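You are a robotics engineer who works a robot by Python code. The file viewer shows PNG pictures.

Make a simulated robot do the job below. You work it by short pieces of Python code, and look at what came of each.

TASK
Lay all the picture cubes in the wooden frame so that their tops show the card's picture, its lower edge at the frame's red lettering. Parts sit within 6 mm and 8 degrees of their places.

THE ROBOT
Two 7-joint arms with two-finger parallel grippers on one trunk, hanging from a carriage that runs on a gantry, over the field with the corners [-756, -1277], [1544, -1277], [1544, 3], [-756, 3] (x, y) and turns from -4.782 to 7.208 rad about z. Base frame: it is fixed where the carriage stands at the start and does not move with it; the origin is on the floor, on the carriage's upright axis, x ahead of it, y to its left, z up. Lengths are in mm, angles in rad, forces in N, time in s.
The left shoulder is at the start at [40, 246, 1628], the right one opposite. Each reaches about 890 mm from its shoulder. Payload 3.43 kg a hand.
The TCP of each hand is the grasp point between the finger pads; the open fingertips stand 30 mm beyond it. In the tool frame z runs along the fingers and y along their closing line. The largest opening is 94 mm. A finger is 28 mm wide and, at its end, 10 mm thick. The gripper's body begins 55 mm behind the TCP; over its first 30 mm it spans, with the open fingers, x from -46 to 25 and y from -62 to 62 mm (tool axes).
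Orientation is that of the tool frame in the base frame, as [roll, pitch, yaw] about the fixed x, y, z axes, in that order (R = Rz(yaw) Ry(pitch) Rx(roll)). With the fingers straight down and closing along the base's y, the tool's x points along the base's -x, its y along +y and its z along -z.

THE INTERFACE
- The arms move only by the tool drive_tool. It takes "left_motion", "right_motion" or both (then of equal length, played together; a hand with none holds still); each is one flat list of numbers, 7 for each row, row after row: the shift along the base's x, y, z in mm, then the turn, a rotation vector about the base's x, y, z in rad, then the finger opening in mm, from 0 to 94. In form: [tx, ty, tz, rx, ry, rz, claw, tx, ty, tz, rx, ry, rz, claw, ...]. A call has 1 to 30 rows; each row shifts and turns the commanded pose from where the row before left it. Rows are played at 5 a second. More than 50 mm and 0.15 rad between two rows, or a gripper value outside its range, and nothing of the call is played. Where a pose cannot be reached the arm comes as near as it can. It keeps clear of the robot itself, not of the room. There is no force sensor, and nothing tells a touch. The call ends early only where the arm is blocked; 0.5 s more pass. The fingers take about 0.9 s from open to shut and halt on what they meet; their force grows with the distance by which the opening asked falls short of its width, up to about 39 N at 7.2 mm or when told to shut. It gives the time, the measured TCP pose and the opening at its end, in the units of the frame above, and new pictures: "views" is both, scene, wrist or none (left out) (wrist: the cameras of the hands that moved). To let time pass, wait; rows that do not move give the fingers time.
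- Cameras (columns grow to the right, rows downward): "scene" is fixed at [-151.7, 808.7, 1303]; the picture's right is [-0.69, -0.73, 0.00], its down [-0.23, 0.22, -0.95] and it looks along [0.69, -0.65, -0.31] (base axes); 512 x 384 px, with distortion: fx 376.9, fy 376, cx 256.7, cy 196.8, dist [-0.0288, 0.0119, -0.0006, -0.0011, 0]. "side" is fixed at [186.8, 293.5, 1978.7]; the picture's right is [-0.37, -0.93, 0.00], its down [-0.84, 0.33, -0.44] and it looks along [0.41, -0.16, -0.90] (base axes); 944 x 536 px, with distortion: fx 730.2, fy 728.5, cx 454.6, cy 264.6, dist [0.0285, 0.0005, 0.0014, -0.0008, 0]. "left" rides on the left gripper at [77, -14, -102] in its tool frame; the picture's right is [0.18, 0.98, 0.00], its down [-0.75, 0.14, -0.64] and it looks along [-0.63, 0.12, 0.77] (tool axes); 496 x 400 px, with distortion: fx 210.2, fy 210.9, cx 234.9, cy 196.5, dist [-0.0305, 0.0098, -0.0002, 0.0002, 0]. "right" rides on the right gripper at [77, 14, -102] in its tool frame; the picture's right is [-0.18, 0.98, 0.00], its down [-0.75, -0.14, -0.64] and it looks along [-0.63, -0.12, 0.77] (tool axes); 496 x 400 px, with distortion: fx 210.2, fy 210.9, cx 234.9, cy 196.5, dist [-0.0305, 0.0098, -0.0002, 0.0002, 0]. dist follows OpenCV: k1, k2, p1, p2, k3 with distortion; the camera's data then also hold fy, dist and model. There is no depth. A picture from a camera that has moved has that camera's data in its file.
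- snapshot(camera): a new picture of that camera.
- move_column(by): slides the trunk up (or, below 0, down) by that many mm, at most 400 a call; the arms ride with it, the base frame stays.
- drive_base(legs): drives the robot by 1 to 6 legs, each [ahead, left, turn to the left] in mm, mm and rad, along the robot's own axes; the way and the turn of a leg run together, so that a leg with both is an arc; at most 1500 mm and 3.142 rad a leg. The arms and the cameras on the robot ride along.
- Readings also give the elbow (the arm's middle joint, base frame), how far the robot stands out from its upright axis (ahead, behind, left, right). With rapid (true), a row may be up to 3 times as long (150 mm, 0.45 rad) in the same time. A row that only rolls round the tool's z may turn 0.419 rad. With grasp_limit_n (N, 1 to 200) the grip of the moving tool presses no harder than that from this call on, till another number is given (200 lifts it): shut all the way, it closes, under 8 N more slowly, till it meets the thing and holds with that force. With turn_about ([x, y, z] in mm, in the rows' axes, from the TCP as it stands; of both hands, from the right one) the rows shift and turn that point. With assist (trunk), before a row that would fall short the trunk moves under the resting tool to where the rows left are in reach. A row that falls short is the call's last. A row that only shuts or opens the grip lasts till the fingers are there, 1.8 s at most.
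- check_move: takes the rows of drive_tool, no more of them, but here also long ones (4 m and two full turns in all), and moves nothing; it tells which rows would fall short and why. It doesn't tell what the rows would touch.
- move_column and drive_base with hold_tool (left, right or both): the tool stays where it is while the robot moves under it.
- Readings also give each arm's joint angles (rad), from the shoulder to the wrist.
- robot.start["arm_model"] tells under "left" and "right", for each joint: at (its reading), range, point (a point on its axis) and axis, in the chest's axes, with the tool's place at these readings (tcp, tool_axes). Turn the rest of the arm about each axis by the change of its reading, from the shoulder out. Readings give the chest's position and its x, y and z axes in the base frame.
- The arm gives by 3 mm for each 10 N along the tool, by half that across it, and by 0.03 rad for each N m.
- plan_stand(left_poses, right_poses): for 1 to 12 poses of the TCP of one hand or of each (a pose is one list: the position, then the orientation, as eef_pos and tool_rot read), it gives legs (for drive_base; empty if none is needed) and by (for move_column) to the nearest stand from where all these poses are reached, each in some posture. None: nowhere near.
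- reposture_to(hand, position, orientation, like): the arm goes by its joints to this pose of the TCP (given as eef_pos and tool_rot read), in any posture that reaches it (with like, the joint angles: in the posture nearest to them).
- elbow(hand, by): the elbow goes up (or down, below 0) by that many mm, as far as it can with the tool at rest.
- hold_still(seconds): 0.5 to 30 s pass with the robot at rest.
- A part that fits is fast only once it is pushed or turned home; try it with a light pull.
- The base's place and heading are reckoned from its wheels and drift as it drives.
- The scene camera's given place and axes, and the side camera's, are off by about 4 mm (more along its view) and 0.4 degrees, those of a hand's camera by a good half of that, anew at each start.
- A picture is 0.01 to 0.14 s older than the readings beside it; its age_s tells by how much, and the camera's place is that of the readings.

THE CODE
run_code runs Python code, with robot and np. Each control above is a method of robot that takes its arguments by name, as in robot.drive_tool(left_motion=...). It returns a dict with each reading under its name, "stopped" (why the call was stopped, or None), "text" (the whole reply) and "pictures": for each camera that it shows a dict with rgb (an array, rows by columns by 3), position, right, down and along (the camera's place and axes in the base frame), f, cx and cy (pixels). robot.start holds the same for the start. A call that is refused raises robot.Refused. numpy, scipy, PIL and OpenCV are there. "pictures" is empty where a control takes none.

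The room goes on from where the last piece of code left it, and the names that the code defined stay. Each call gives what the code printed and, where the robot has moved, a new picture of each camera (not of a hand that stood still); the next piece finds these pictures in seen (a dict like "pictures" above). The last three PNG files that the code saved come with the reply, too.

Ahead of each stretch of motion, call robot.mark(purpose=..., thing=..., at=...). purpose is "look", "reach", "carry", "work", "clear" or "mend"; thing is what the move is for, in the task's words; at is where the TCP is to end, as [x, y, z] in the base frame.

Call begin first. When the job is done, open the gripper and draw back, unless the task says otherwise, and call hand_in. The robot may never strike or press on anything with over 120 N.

Request:
begin()

```text
The code runs in /workdir/runs/start0.
time: 0.0
left_eef_pos: [451.0, 102.2, 1163.0]
left_tool_rot: [3.141, 0.001, 3.14]
left_width: 93.9
left_joint angles: [0.131, -0.051, -0.325, 1.674, -0.023, -1.813, 0.351]
left_elbow: [113.9, 216.5, 1295.7]
right_eef_pos: [324.6, -220.6, 1152.4]
right_tool_rot: [-3.141, -0.001, 3.141]
right_width: 94.2
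right_joint angles: [-0.309, 0.061, -0.122, 2.098, 0.096, -1.785, 0.04]
right_elbow: [-30.5, -265.4, 1296.4]
trunk travel left (down, up): [-781.0, 0.0]
robot x, y, heading: [-3.2, -1.2, 0.001]
stands out: [501.0, 99.0, 306.0, 318.0]
chest position: [0.3, 0.2, 1627.0]
chest axes: [[1.0, 0.0, 0.0], [0.0, 1.0, 0.0], [0.0, 0.0, 1.0]]
at 0 s; pictures: scene, right, left, side
```

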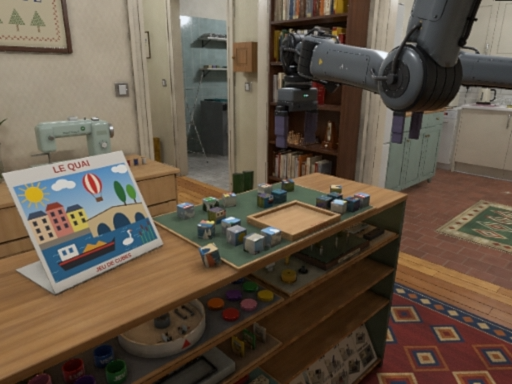

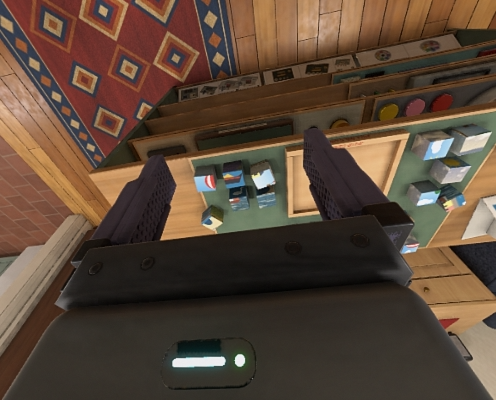

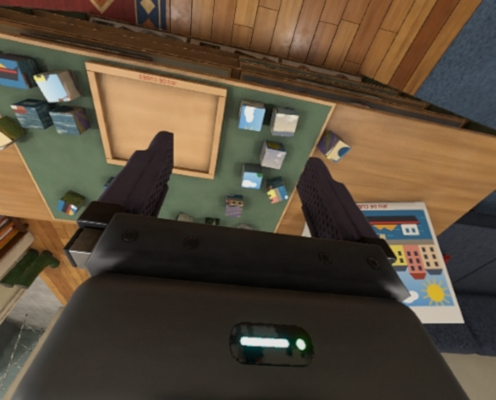

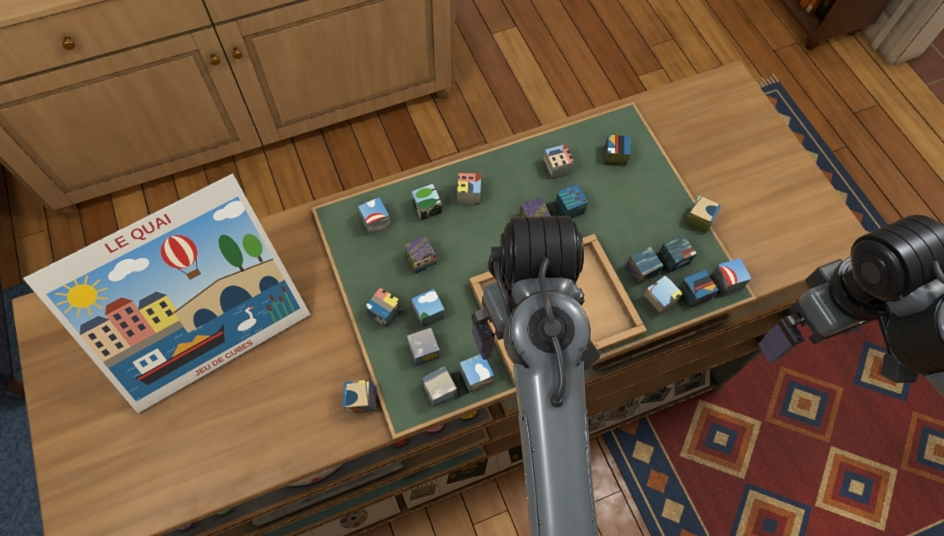

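```python
import numpy as np, cv2, os, json
from PIL import Image
print(os.getcwd())
S=robot.start
print(S.keys())
for k,v in S['pictures'].items():
    print(k,{a:(b if a!='rgb' else b.shape) for a,b in v.items()})
print(S['arm_model'])
print(S['text'])
def save(name,img,scale=1,crop=None):
    if crop is not None:
        x0,y0,x1,y1=crop; img=img[y0:y1,x0:x1]
    im=Image.fromarray(img)
    if scale!=1: im=im.resize((int(im.width*scale),int(im.height*scale)),Image.LANCZOS)
    im.save(name)
P0=S['pictures']
save('a.png',P0['side']['rgb'],4,(10,160,330,430))
save('b.png',P0['side']['rgb'],3,(300,90,780,450))
save('c.png',P0['scene']['rgb'],3.5,(0,140,410,310))
```

```text
/workdir/runs/start0
dict_keys(['stopped', 'text', 'time', 'left_eef_pos', 'left_tool_rot', 'left_width', 'left_joint angles', 'left_elbow', 'right_eef_pos', 'right_tool_rot', 'right_width', 'right_joint angles', 'right_elbow', 'trunk travel left (down, up)', 'robot x, y, heading', 'stands out', 'chest position', 'chest axes', 'pictures', 'arm_model'])
scene {'position': array([-151.7,  808.7, 1303. ]), 'right': array([-0.6873, -0.7264,  0.    ]), 'down': array([-0.2279,  0.2157, -0.9495]), 'along': array([ 0.6897, -0.6526, -0.3138]), 'f': 376.9, 'cx': 256.7, 'cy': 196.8, 'fy': 376.0, 'dist': array([-0.0288,  0.0119, -0.0006, -0.0011,  0.    ]), 'model': 'radial', 'age_s': 0.022, 'rgb': (384, 512, 3)}
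right {'position': array([ 246.9, -206.9, 1253.8]), 'right': array([1.847e-01, 9.828e-01, 2.000e-04]), 'down': array([ 0.7541, -0.1418,  0.6413]), 'along': array([ 0.6303, -0.1183, -0.7673]), 'f': 210.2, 'cx': 234.9, 'cy': 196.5, 'fy': 210.9, 'dist': array([-0.0305,  0.0098, -0.0002,  0.0002,  0.    ]), 'model': 'radial', 'age_s': 0.021, 'rgb': (400, 496, 3)}
left {'position': array([ 375.1,   89.3, 1265.2]), 'right': array([-1.854e-01,  9.827e-01,  7.000e-04]), 'down': array([0.7529, 0.1416, 0.6427]), 'along': array([ 0.6315,  0.1198, -0.7661]), 'f': 210.2, 'cx': 234.9, 'cy': 196.5, 'fy': 210.9, 'dist': array([-0.0305,  0.0098, -0.0002,  0.0002,  0.    ]), 'model': 'radial', 'age_s': 0.028, 'rgb': (400, 496, 3)}
side {'position': array([ 186.8,  293.5, 1978.7]), 'right': array([-0.3687, -0.9296,  0.    ]), 'down': array([-0.8362,  0.3317, -0.4367]), 'along': array([ 0.406 , -0.161 , -0.8996]), 'f': 730.2, 'cx': 454.6, 'cy': 264.6, 'fy': 728.5, 'dist': array([ 0.0285,  0.0005,  0.0014, -0.0008,  0.    ]), 'model': 'radial', 'age_s': 0.03, 'rgb': (536, 944, 3)}
{'left': {'at': [0.13055, -0.05027, -0.32446, 1.67447, -0.02356, -1.8141, 0.35099], 'range': [[-1.15192, 2.96706], [-0.40143, 2.56563], [-2.56563, 2.56563], [0.03491, 2.51327], [-1.46608, 1.46608], [-2.00713, 2.00713], [-3.00197, 3.00197]], 'point': [[40.0, 173.2, 0.0], [40.0, 246.2, 0.0], [53.2, 241.1, -100.6], [113.4, 219.2, -331.1], [380.6, 128.5, -293.3], [451.9, 102.4, -274.4], [451.9, 102.4, -329.4]], 'axis': [[0.0, -1.0, 0.0], [0.9915, 0.0, 0.1302], [-0.1301, 0.0502, 0.9902], [-0.3223, -0.9466, 0.0057], [-0.2263, 0.0829, 0.9705], [-0.3438, -0.939, 0.0], [-0.0001, 0.0, 1.0]], 'slides': [False, False, False, False, False, False, False], 'tcp': [451.9, 102.4, -464.4], 'tool_axes': [[-1.0, 0.0, -0.0001], [0.0, 1.0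, 0.0], [0.0001, 0.0, -1.0]]}, 'right': {'at': [-0.30875, 0.06074, -0.122, 2.09823, 0.09599, -1.7853, 0.04067], 'range': [[-1.15192, 2.96706], [-0.40143, 2.56563], [-2.56563, 2.56563], [0.03491, 2.51327], [-1.46608, 1.46608], [-2.00713, 2.00713], [-3.00197, 3.00197]], 'point': [[40.0, -173.2, 0.0], [40.0, -246.2, 0.0], [9.2, -252.3, -96.6], [-33.2, -262.9, -331.8], [247.3, -224.3, -302.4], [323.6, -221.2, -285.7], [323.7, -221.2, -340.7]], 'axis': [[0.0, -1.0, 0.0], [-0.9527, 0.0, 0.3038], [-0.3033, -0.0607, -0.951], [0.1342, -0.9907, 0.0205], [0.2128, 0.0086, -0.9771], [0.0407, -0.9992, 0.0], [0.0001, 0.0, -1.0]], 'slides': [False, False, False, False, False, False, False], 'tcp': [323.7, -221.2, -475.7], 'tool_axes': [[-1.0, 0.0, -0.0001], [0.0, 1.0, 0.0], [0.0001, 0.0, -1.0]]}}
time: 0.0
left_eef_pos: [451.0, 102.2, 1163.0]
left_tool_rot: [3.141, 0.001, 3.14]
left_width: 93.9
left_joint angles: [0.131, -0.051, -0.325, 1.674, -0.023, -1.813, 0.351]
left_elbow: [113.9, 216.5, 1295.7]
right_eef_pos: [324.6, -220.6, 1152.4]
right_tool_rot: [-3.141, -0.001, 3.141]
right_width: 94.2
right_joint angles: [-0.309, 0.061, -0.122, 2.098, 0.096, -1.785, 0.04]
right_elbow: [-30.5, -265.4, 1296.4]
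trunk travel left (down, up): [-781.0, 0.0]
robot x, y, heading: [-3.2, -1.2, 0.001]
stands out: [501.0, 99.0, 306.0, 318.0]
chest position: [0.3, 0.2, 1627.0]
chest axes: [[1.0, 0.0, 0.0], [0.0, 1.0, 0.0], [0.0, 0.0, 1.0]]
at 0 s; pictures: a.png, b.png, c.png
```

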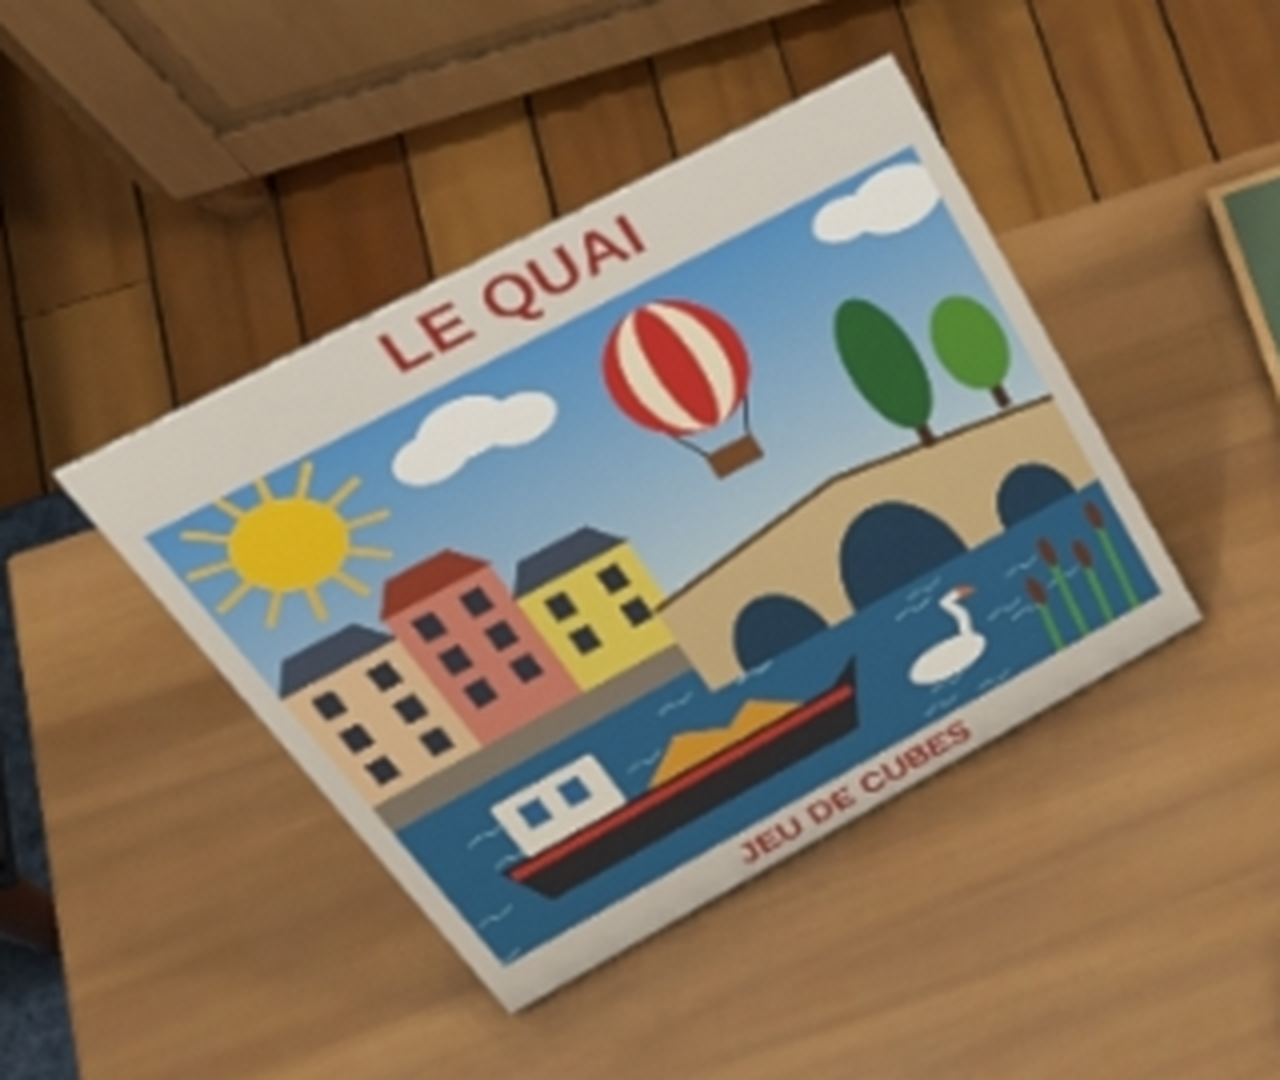

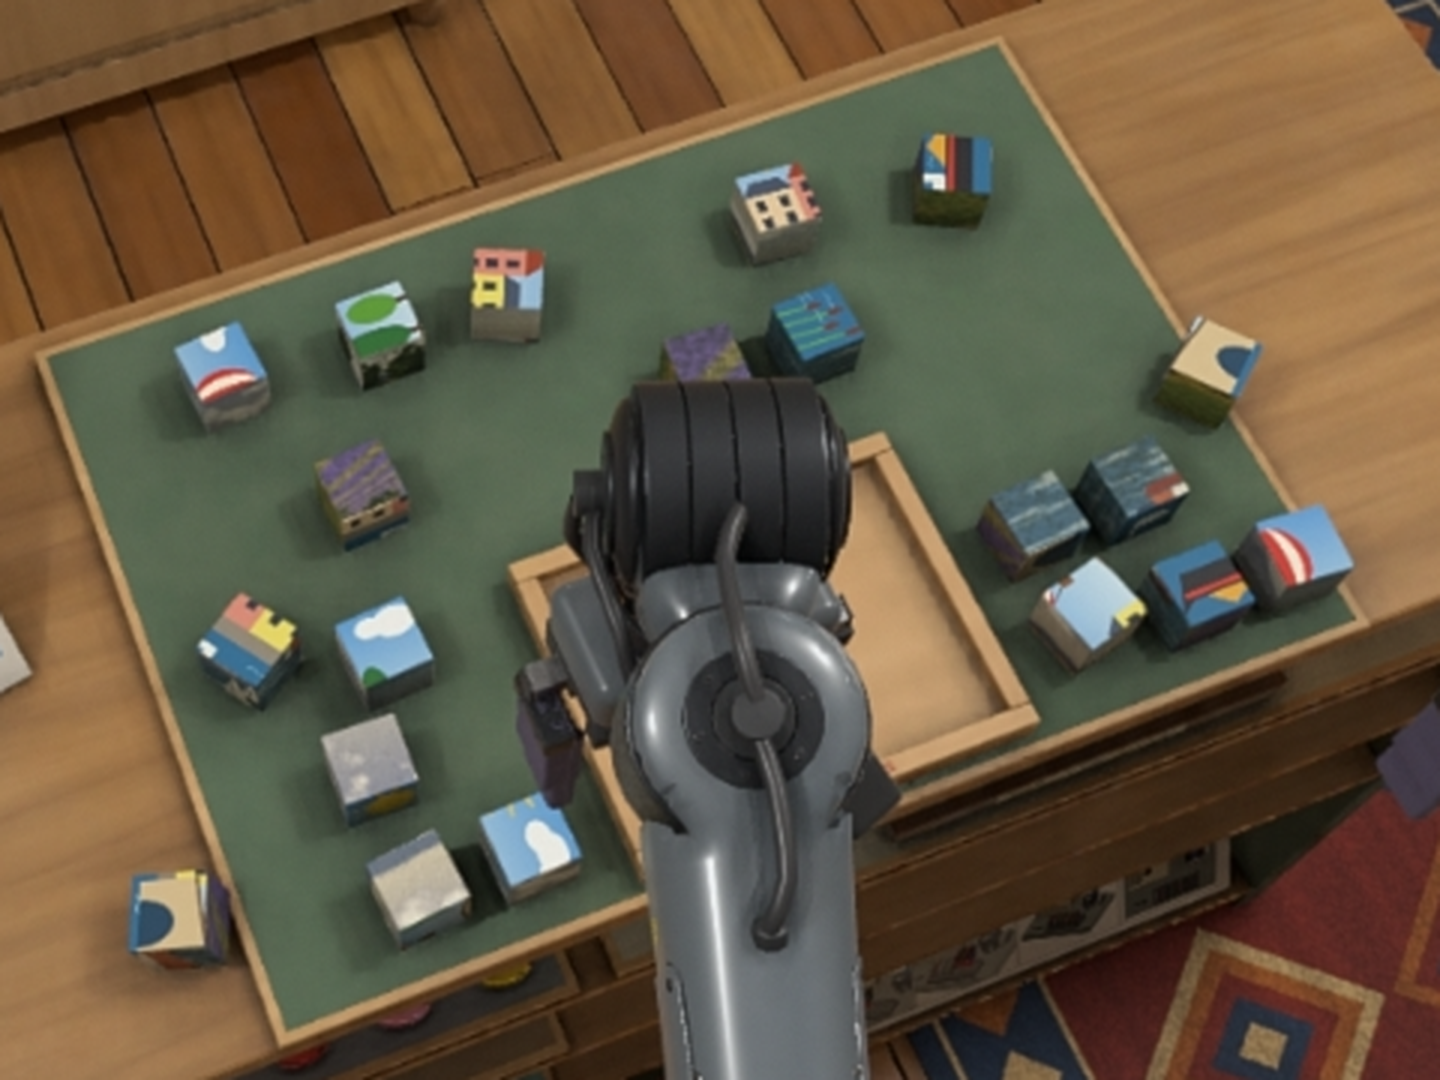

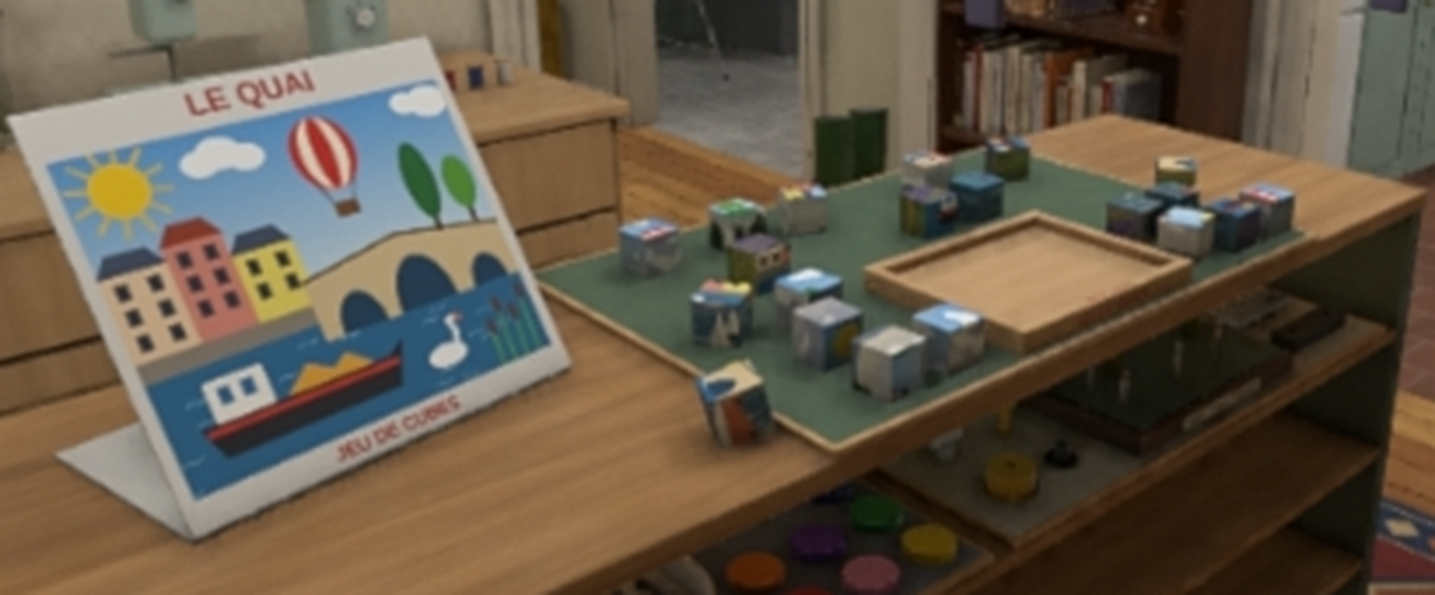

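```python
def camK(c): return np.array([[c['f'],0,c['cx']],[0,c['fy'],c['cy']],[0,0,1.]])
def camR(c):
    R=np.array([c['right'],c['down'],c['along']],float)
    U,_,Vt=np.linalg.svd(R); return U@Vt
def proj(c,P):
    P=np.atleast_2d(np.asarray(P,float)); X=(P-c['position'])@camR(c).T
    x=X[:,0]/X[:,2]; y=X[:,1]/X[:,2]; k1,k2,p1,p2,k3=c['dist']; r2=x*x+y*y
    d=1+k1*r2+k2*r2*r2+k3*r2**3
    xd=x*d+2*p1*x*y+p2*(r2+2*x*x); yd=y*d+p1*(r2+2*y*y)+2*p2*x*y
    return np.stack([c['f']*xd+c['cx'],c['fy']*yd+c['cy']],1)
def ray(c,uv):
    uv=np.atleast_2d(np.asarray(uv,float))
    n=cv2.undistortPoints(uv.reshape(-1,1,2),camK(c),np.asarray(c['dist'],float)).reshape(-1,2)
    d=np.c_[n,np.ones(len(n))]@camR(c)
    return d/np.linalg.norm(d,axis=1,keepdims=True)
def onz(c,uv,z):
    d=ray(c,uv); t=(z-c['position'][2])/d[:,2]
    return c['position']+d*t[:,None]
def tri(obs):
    A=np.zeros((3,3));b=np.zeros(3)
    for c,uv in obs:
        d=ray(c,uv)[0]; M=np.eye(3)-np.outer(d,d); A+=M; b+=M@c['position']
    X=np.linalg.solve(A,b)
    return X,[np.round(proj(c,X)[0]-uv,1) for c,uv in obs]
save('a.png',P0['left']['rgb'],4,(0,30,370,260))
save('b.png',P0['right']['rgb'],4,(170,100,496,270))
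save('c.png',P0['scene']['rgb'],6,(140,165,390,280))
```

```text
at 0 s; pictures: a.png, b.png, c.png
```

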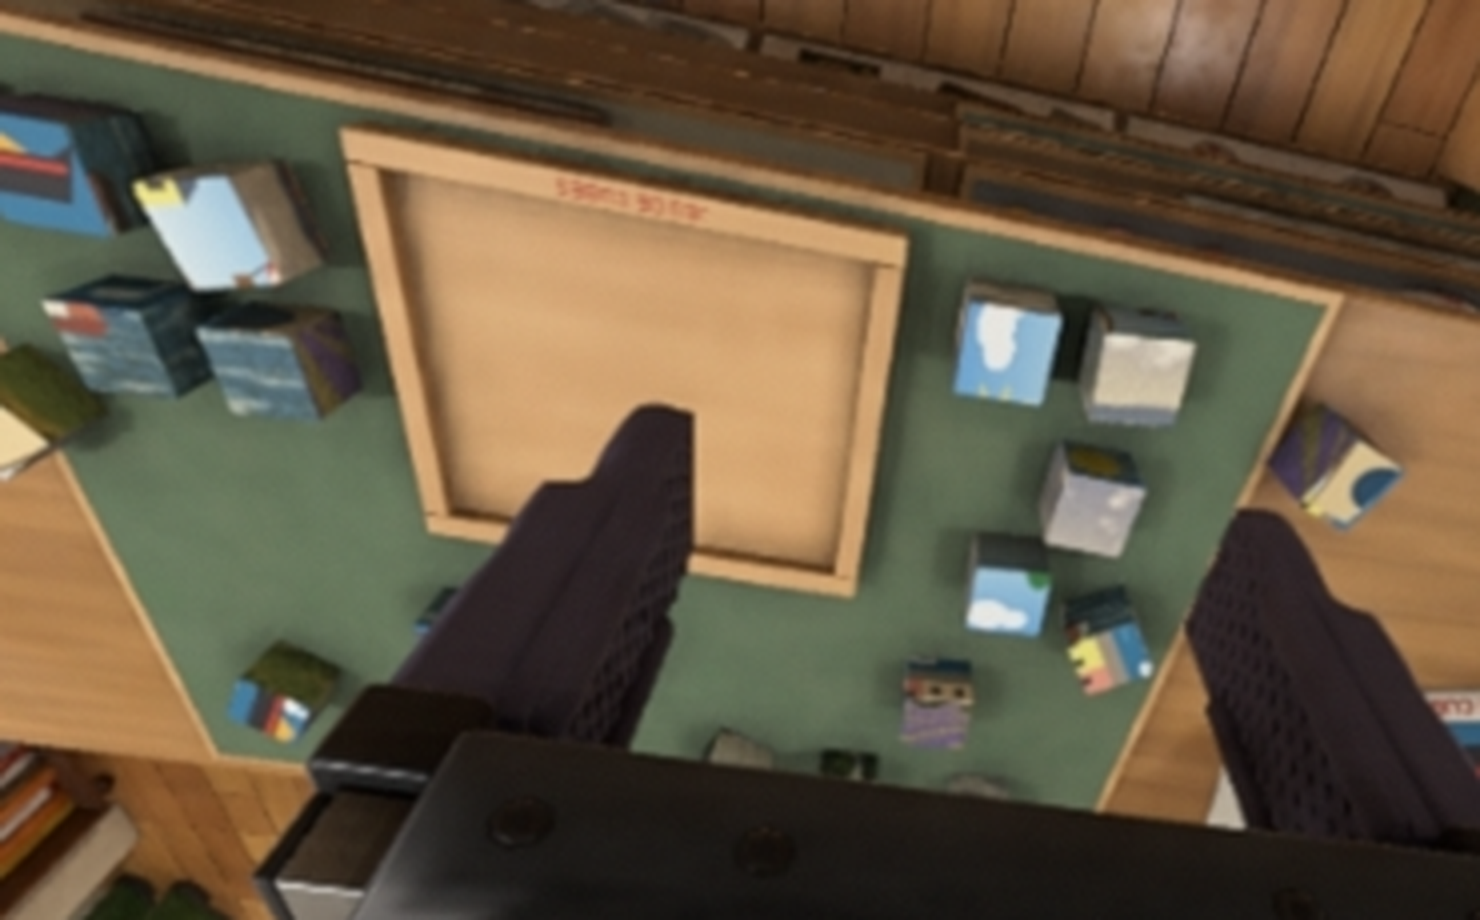

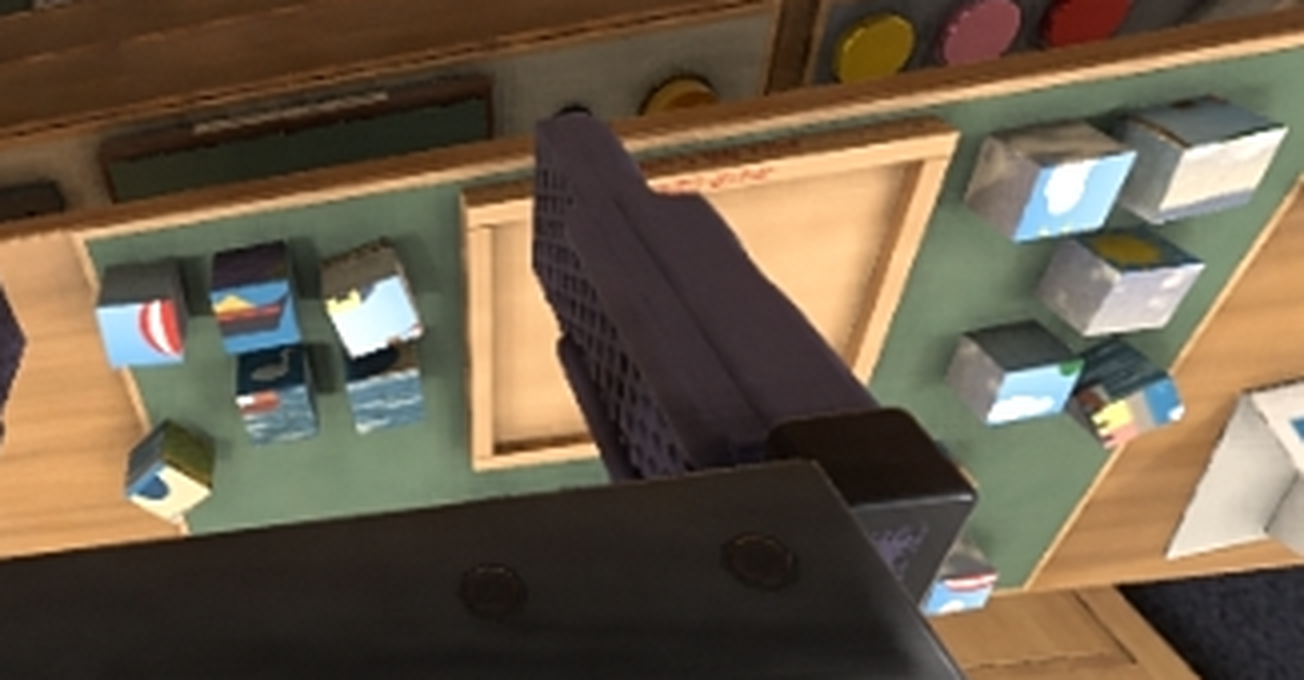

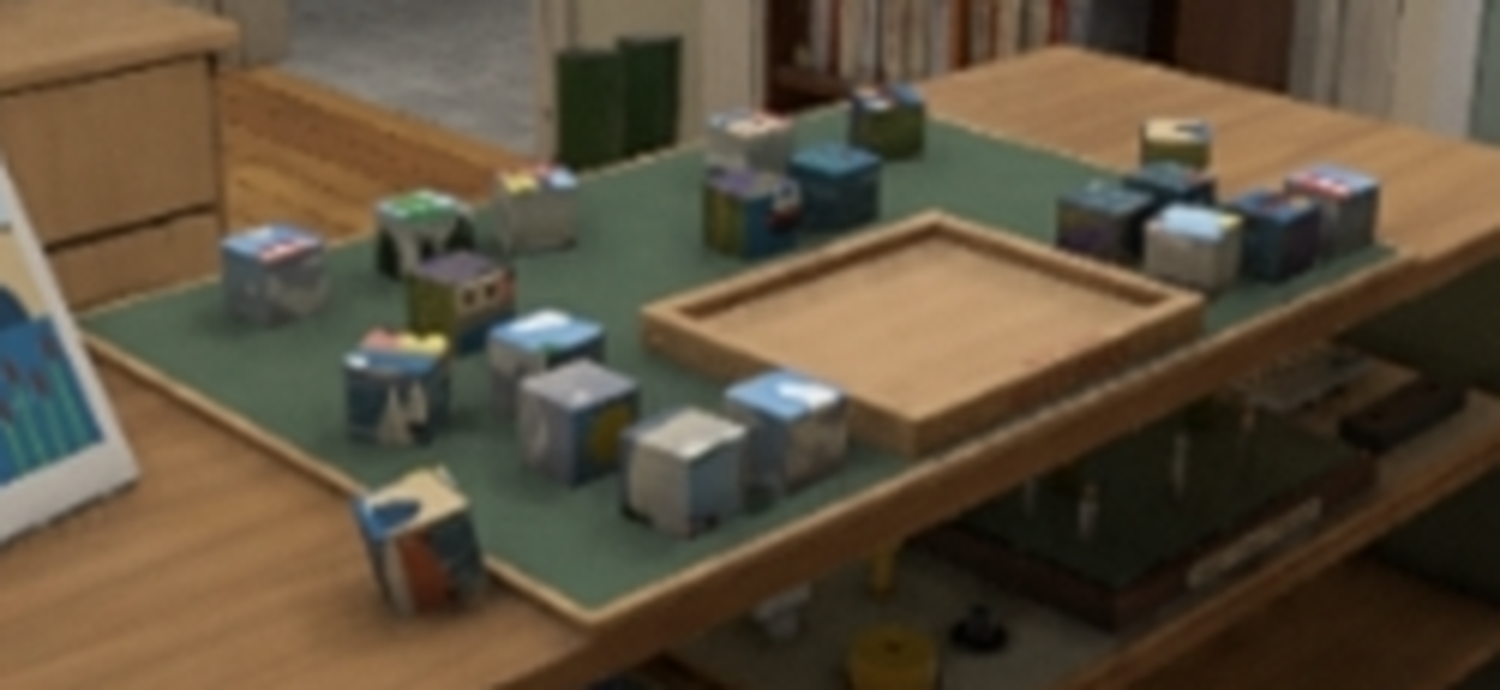

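```python
def U(crop,s,p): return np.array([crop[0]+p[0]/s-0.5,crop[1]+p[1]/s-0.5])
sd=lambda p:(P0['side'],U((300,90),3,p))
lf=lambda p:(P0['left'],U((0,30),4,p))
rt=lambda p:(P0['right'],U((170,100),4,p))
sc=lambda p:(P0['scene'],U((140,165),6,p))
F={'FL':[sd((510,567)),lf((853,596)),sc((642,310))],
'FR':[sd((884,433)),lf((429,530)),rt((476,470)),sc((935,210))],
'NR':[sd((1039,718)),lf((342,129)),rt((466,197)),sc((1204,298))],
'NL':[lf((907,237)),rt((958,132)),sc((915,423))],
'mNL':[sd((283,1044)),lf((1343,296)),sc((592,625))],
'mNR':[sd((1368,623)),rt((75,233)),sc((1420,258))],
'mFR':[sd((1002,37)),lf((215,757))],
'mFL':[sd((36,354)),sc((65,325))]}
for k,o in F.items():
    X,r=tri(o); print(k,X.round(1),r)
```

```text
FL [649.1  89.  884.2] [array([-3. ,  0.3]), array([-1.1,  0.5]), array([1.2, 0.2])]
FR [ 651.2 -141.5  879.5] [array([-3. ,  0.1]), array([-2.6,  0.2]), array([0.9, 1.4]), array([1.3, 1.4])]
NR [ 464.2 -141.6  876.6] [array([-3. ,  1.2]), array([-3.8, -1.6]), array([1.1, 3.9]), array([1.7, 1.6])]
NL [464.7  90.  878.7] [array([-0.9,  0.4]), array([1.6, 1.1]), array([0.7, 1.1])]
mNL [454.6 291.5 860.3] [array([-2.9,  0. ]), array([-1. , -0.2]), array([ 1.3, -0.2])]
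mNR [ 454.6 -348.7  853.7] [array([-2.5,  0.1]), array([0. , 1.8]), array([1.6, 0.3])]
mFR [ 899.6 -355.1  845.3] [array([-2.9, -0.4]), array([-2.1, -0.9])]
mFL [889.7 287.7 860.9] [array([-0.5, -0.2]), array([0.3, 0.1])]
at 0 s; pictures: none, as the robot has not moved
```

```python
import time
for p in [(378,165),(878,262),(836,573),(446,513),(342,129),(907,237),(853,596),(429,530)]:
    c,uv=lf(p); print(p,onz(c,uv,880).round(1))
for p in [(956,398),(1043,405),(1061,312),(968,301)]:
    c,uv=lf(p); print(p,onz(c,uv,900).round(1))
for p in [(478,820),(541,792),(581,853),(513,882)]:
    c,uv=sd(p); print(p,onz(c,uv,900).round(1))
# card
cc=[U((10,160),4,p) for p in [(143,538),(914,146),(1162,594),(503,968)]]
def undist(c,uv):
    return cv2.undistortPoints(np.asarray(uv,float).reshape(-1,1,2),camK(c),np.asarray(c['dist'],float)).reshape(-1,2)
cs=P0['side']
# average several snapshots for less grain
imgs=[robot.snapshot(camera='side')['pictures']['side']['rgb'].astype(float) for i in range(6)]
side0=np.mean(imgs,0)
print(np.std(imgs,0).mean())
T=160
H=cv2.getPerspectiveTransform(np.float32([[0,0],[5*T,0],[5*T,4*T],[0,4*T]]),np.float32(undist(cs,cc)))
gx,gy=np.meshgrid(np.arange(5*T)+.5,np.arange(4*T)+.5)
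n=cv2.perspectiveTransform(np.stack([gx,gy],-1).reshape(-1,1,2),H).reshape(-1,2)
Pw=cs['position']+np.c_[n,np.ones(len(n))]@camR(cs)*1000
uv=proj(cs,Pw).reshape(4*T,5*T,2).astype(np.float32)
card=cv2.remap(side0.astype(np.float32),uv[...,0],uv[...,1],cv2.INTER_CUBIC).clip(0,255).astype(np.uint8)
cg=card.copy()
cg[::T]=0; cg[:,::T]=0
save('a.png',cg,1.5)
```

```text
(378, 165) [[ 475.3 -123.   880. ]]
(878, 262) [[475.5  80.8 880. ]]
(836, 573) [[636.9  80.2 880. ]]
(446, 513) [[ 637.  -124.6  880. ]]
(342, 129) [[ 464.7 -134.2  880. ]]
(907, 237) [[463.5  91.4 880. ]]
(853, 596) [[650.4  91.2 880. ]]
(429, 530) [[ 649.3 -135.6  880. ]]
(956, 398) [[520.3 123.5 900. ]]
(1043, 405) [[516.2 162.7 900. ]]
(1061, 312) [[475.5 159.6 900. ]]
(968, 301) [[478.5 120.3 900. ]]
(478, 820) [[514.5 156.5 900. ]]
(541, 792) [[516.6 120.7 900. ]]
(581, 853) [[478.9 114.2 900. ]]
(513, 882) [[477.5 152.2 900. ]]
0.6632144352873443
at 0 s; pictures: a.png
```

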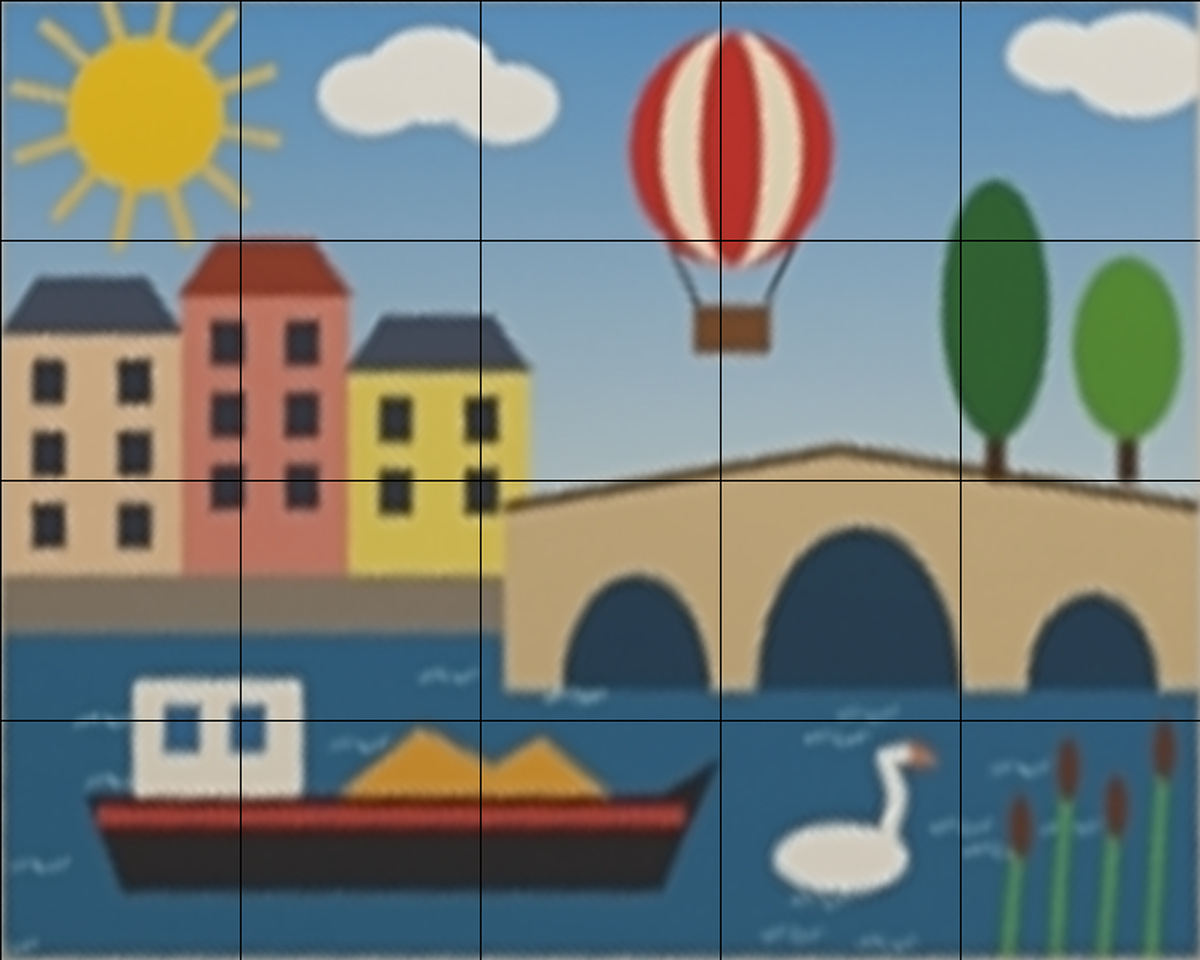

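```python
def avgsnap(cam,n=4):
    rs=[robot.snapshot(camera=cam) for i in range(n)]
    c=dict(rs[-1]['pictures'][cam]); c['rgb']=np.mean([r['pictures'][cam]['rgb'].astype(float) for r in rs],0).round().astype(np.uint8)
    return c
r=robot.snapshot(camera='left'); print(r.keys()); print(r['text'])
A0={k:avgsnap(k,6) for k in ['left','right','side','scene']}
def gam(img,g=0.5): return (255*(img/255.)**g).astype(np.uint8)
save('a.png',gam(A0['left']['rgb']),4,(50,110,420,280))
save('b.png',gam(A0['right']['rgb']),4,(50,110,420,280))
save('c.png',gam(A0['scene']['rgb'],0.6),5,(255,20,445,160))
for k in ['left','right']: print(A0[k]['position'],A0[k]['along'],A0[k]['right'])
```

```text
dict_keys(['stopped', 'text', 'taken', 'pictures'])
taken
[ 375.1   89.3 1265.2] [ 0.6315  0.1198 -0.7661] [-1.854e-01  9.827e-01  7.000e-04]
[ 246.9 -206.9 1253.8] [ 0.6303 -0.1183 -0.7673] [1.847e-01 9.828e-01 2.000e-04]
at 0 s; pictures: a.png, b.png, c.png
```

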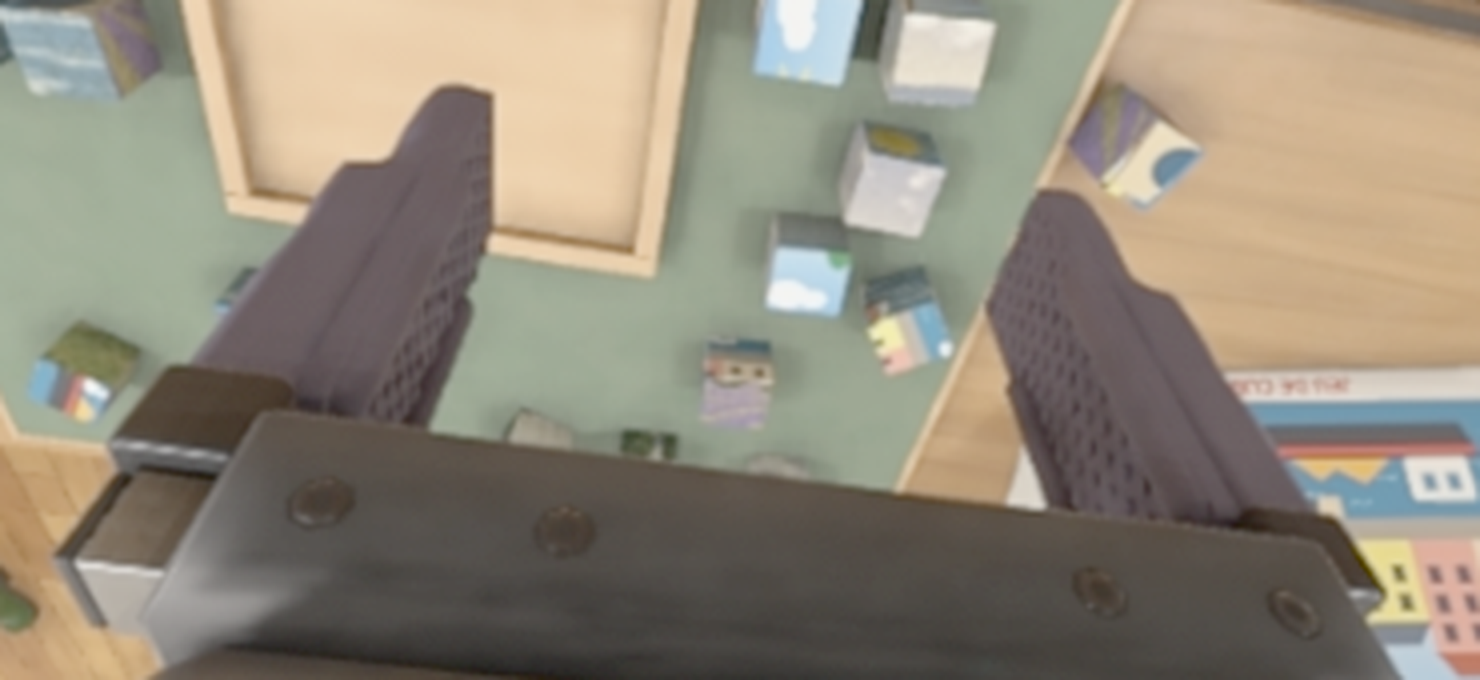

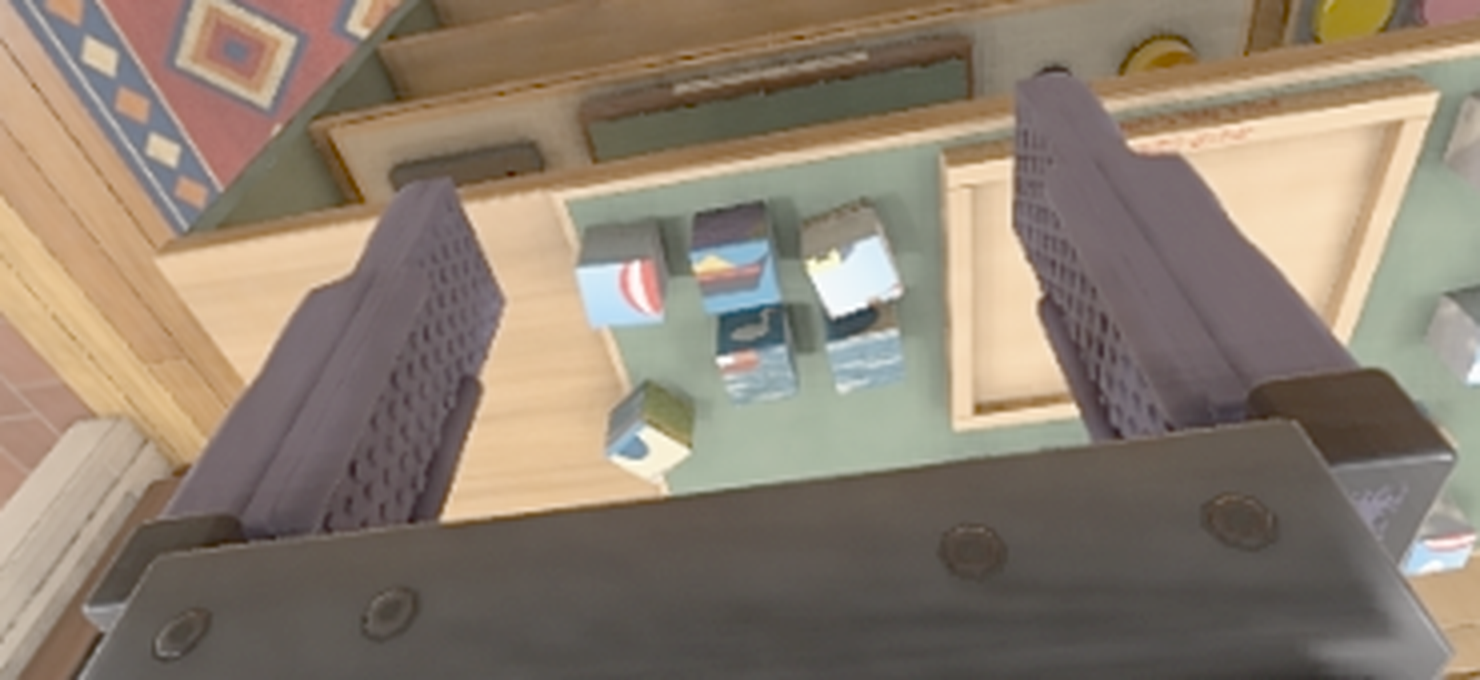

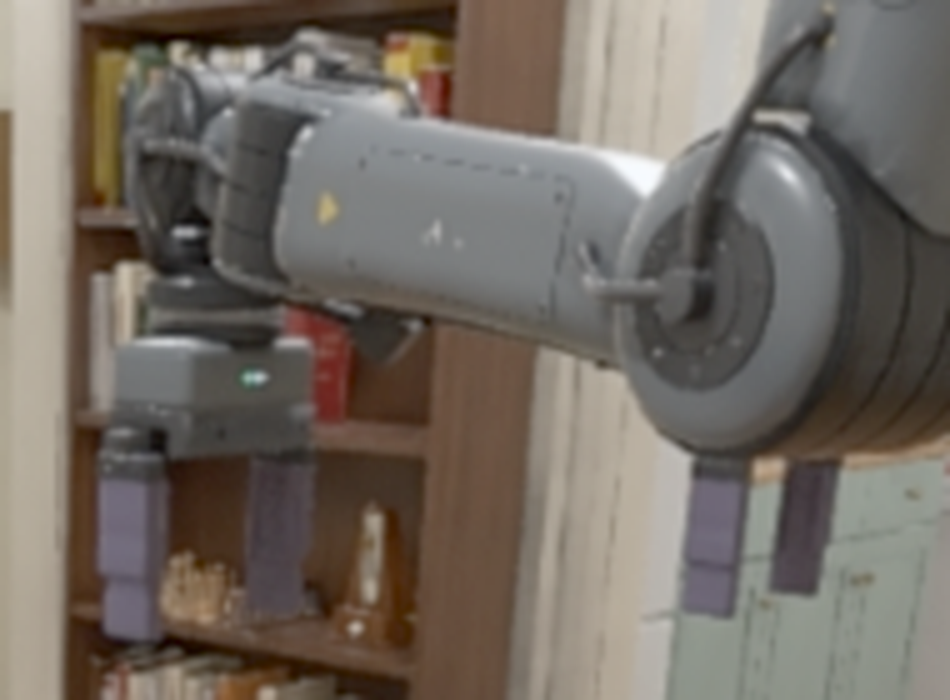

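```python
from scipy.spatial.transform import Rotation as Rot
from scipy.optimize import least_squares
def Rrpy(r): return Rot.from_euler('xyz',r).as_matrix()
def toolcam(c,p,R):
    d=dict(c); d['position']=R.T@(c['position']-p)
    for k in ['right','down','along']: d[k]=R.T@c[k]
    return d
TC={}
for h in ['left','right']:
    TC[h]=toolcam(P0[h],np.array(S[h+'_eef_pos']),Rrpy(S[h+'_tool_rot']))
    print(h,TC[h]['position'],TC[h]['right'],TC[h]['down'],TC[h]['along'])
print(S['left_eef_pos'],S['left_tool_rot'],S['left_width'])
tips={'left':[(492,96),(493,225),(1036,190),(987,306)],'right':[(452,180),(505,300),(1016,84),(1014,226)]}
nom=np.array([[14,-47,30],[-14,-47,30],[14,47,30],[-14,47,30.]])
for h in tips:
    c=TC[h]
    for p,n in zip(tips[h],nom):
        uv=U((50,110),4,p); d=ray(c,uv)[0]
        t=(30-c['position'][2])/d[2]
        t2=(n[1]-c['position'][1])/d[1]
        print(h,uv,proj(c,n)[0].round(1),(c['position']+t*d).round(1),(c['position']+t2*d).round(1))
```

```text
left [  75.77712059  -12.96024958 -102.28352715] [ 1.86964071e-01  9.82403829e-01 -3.04739415e-04] [-0.75331585  0.14317936 -0.64186226] [-0.63054198  0.12035118  0.76680239]
right [  77.80946684   13.59389703 -101.33031547] [-1.84117216e-01  9.82908890e-01 -9.66641995e-04] [-0.75354223 -0.14173355 -0.64196998] [-0.63113698 -0.11747204  0.766739  ]
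[451.0, 102.2, 1163.0] [3.141, 0.001, 3.14] 93.9
left [172.5 133.5] [165.9 130. ] [ 12.3 -42.7  30. ] [  3.2 -47.   49. ]
left [172.75 165.75] [166.5 166.3] [-12.7 -42.5  30. ] [-26.3 -47.   50.3]
left [308.5 157. ] [302.  154.1] [12.7 52.5 30. ] [18. 47. 19.]
left [296.25 186.  ] [288.3 185.4] [-13.4  53.4  30. ] [-4.8 47.  17.3]
right [162.5 154.5] [167.1 157.3] [ 16.7 -49.4  30. ] [ 19.  -47.   25.1]
right [175.75 184.5 ] [180.8 188.2] [ -9.8 -49.6  30. ] [ -6.2 -47.   24.6]
right [303.5 130.5] [302.7 133.8] [16.2 47.5 30. ] [17.  47.  28.2]
right [303. 166.] [302.1 169.5] [-11.1  47.6  30. ] [-9.5 47.  27.6]
at 0 s; pictures: none, as the robot has not moved
```

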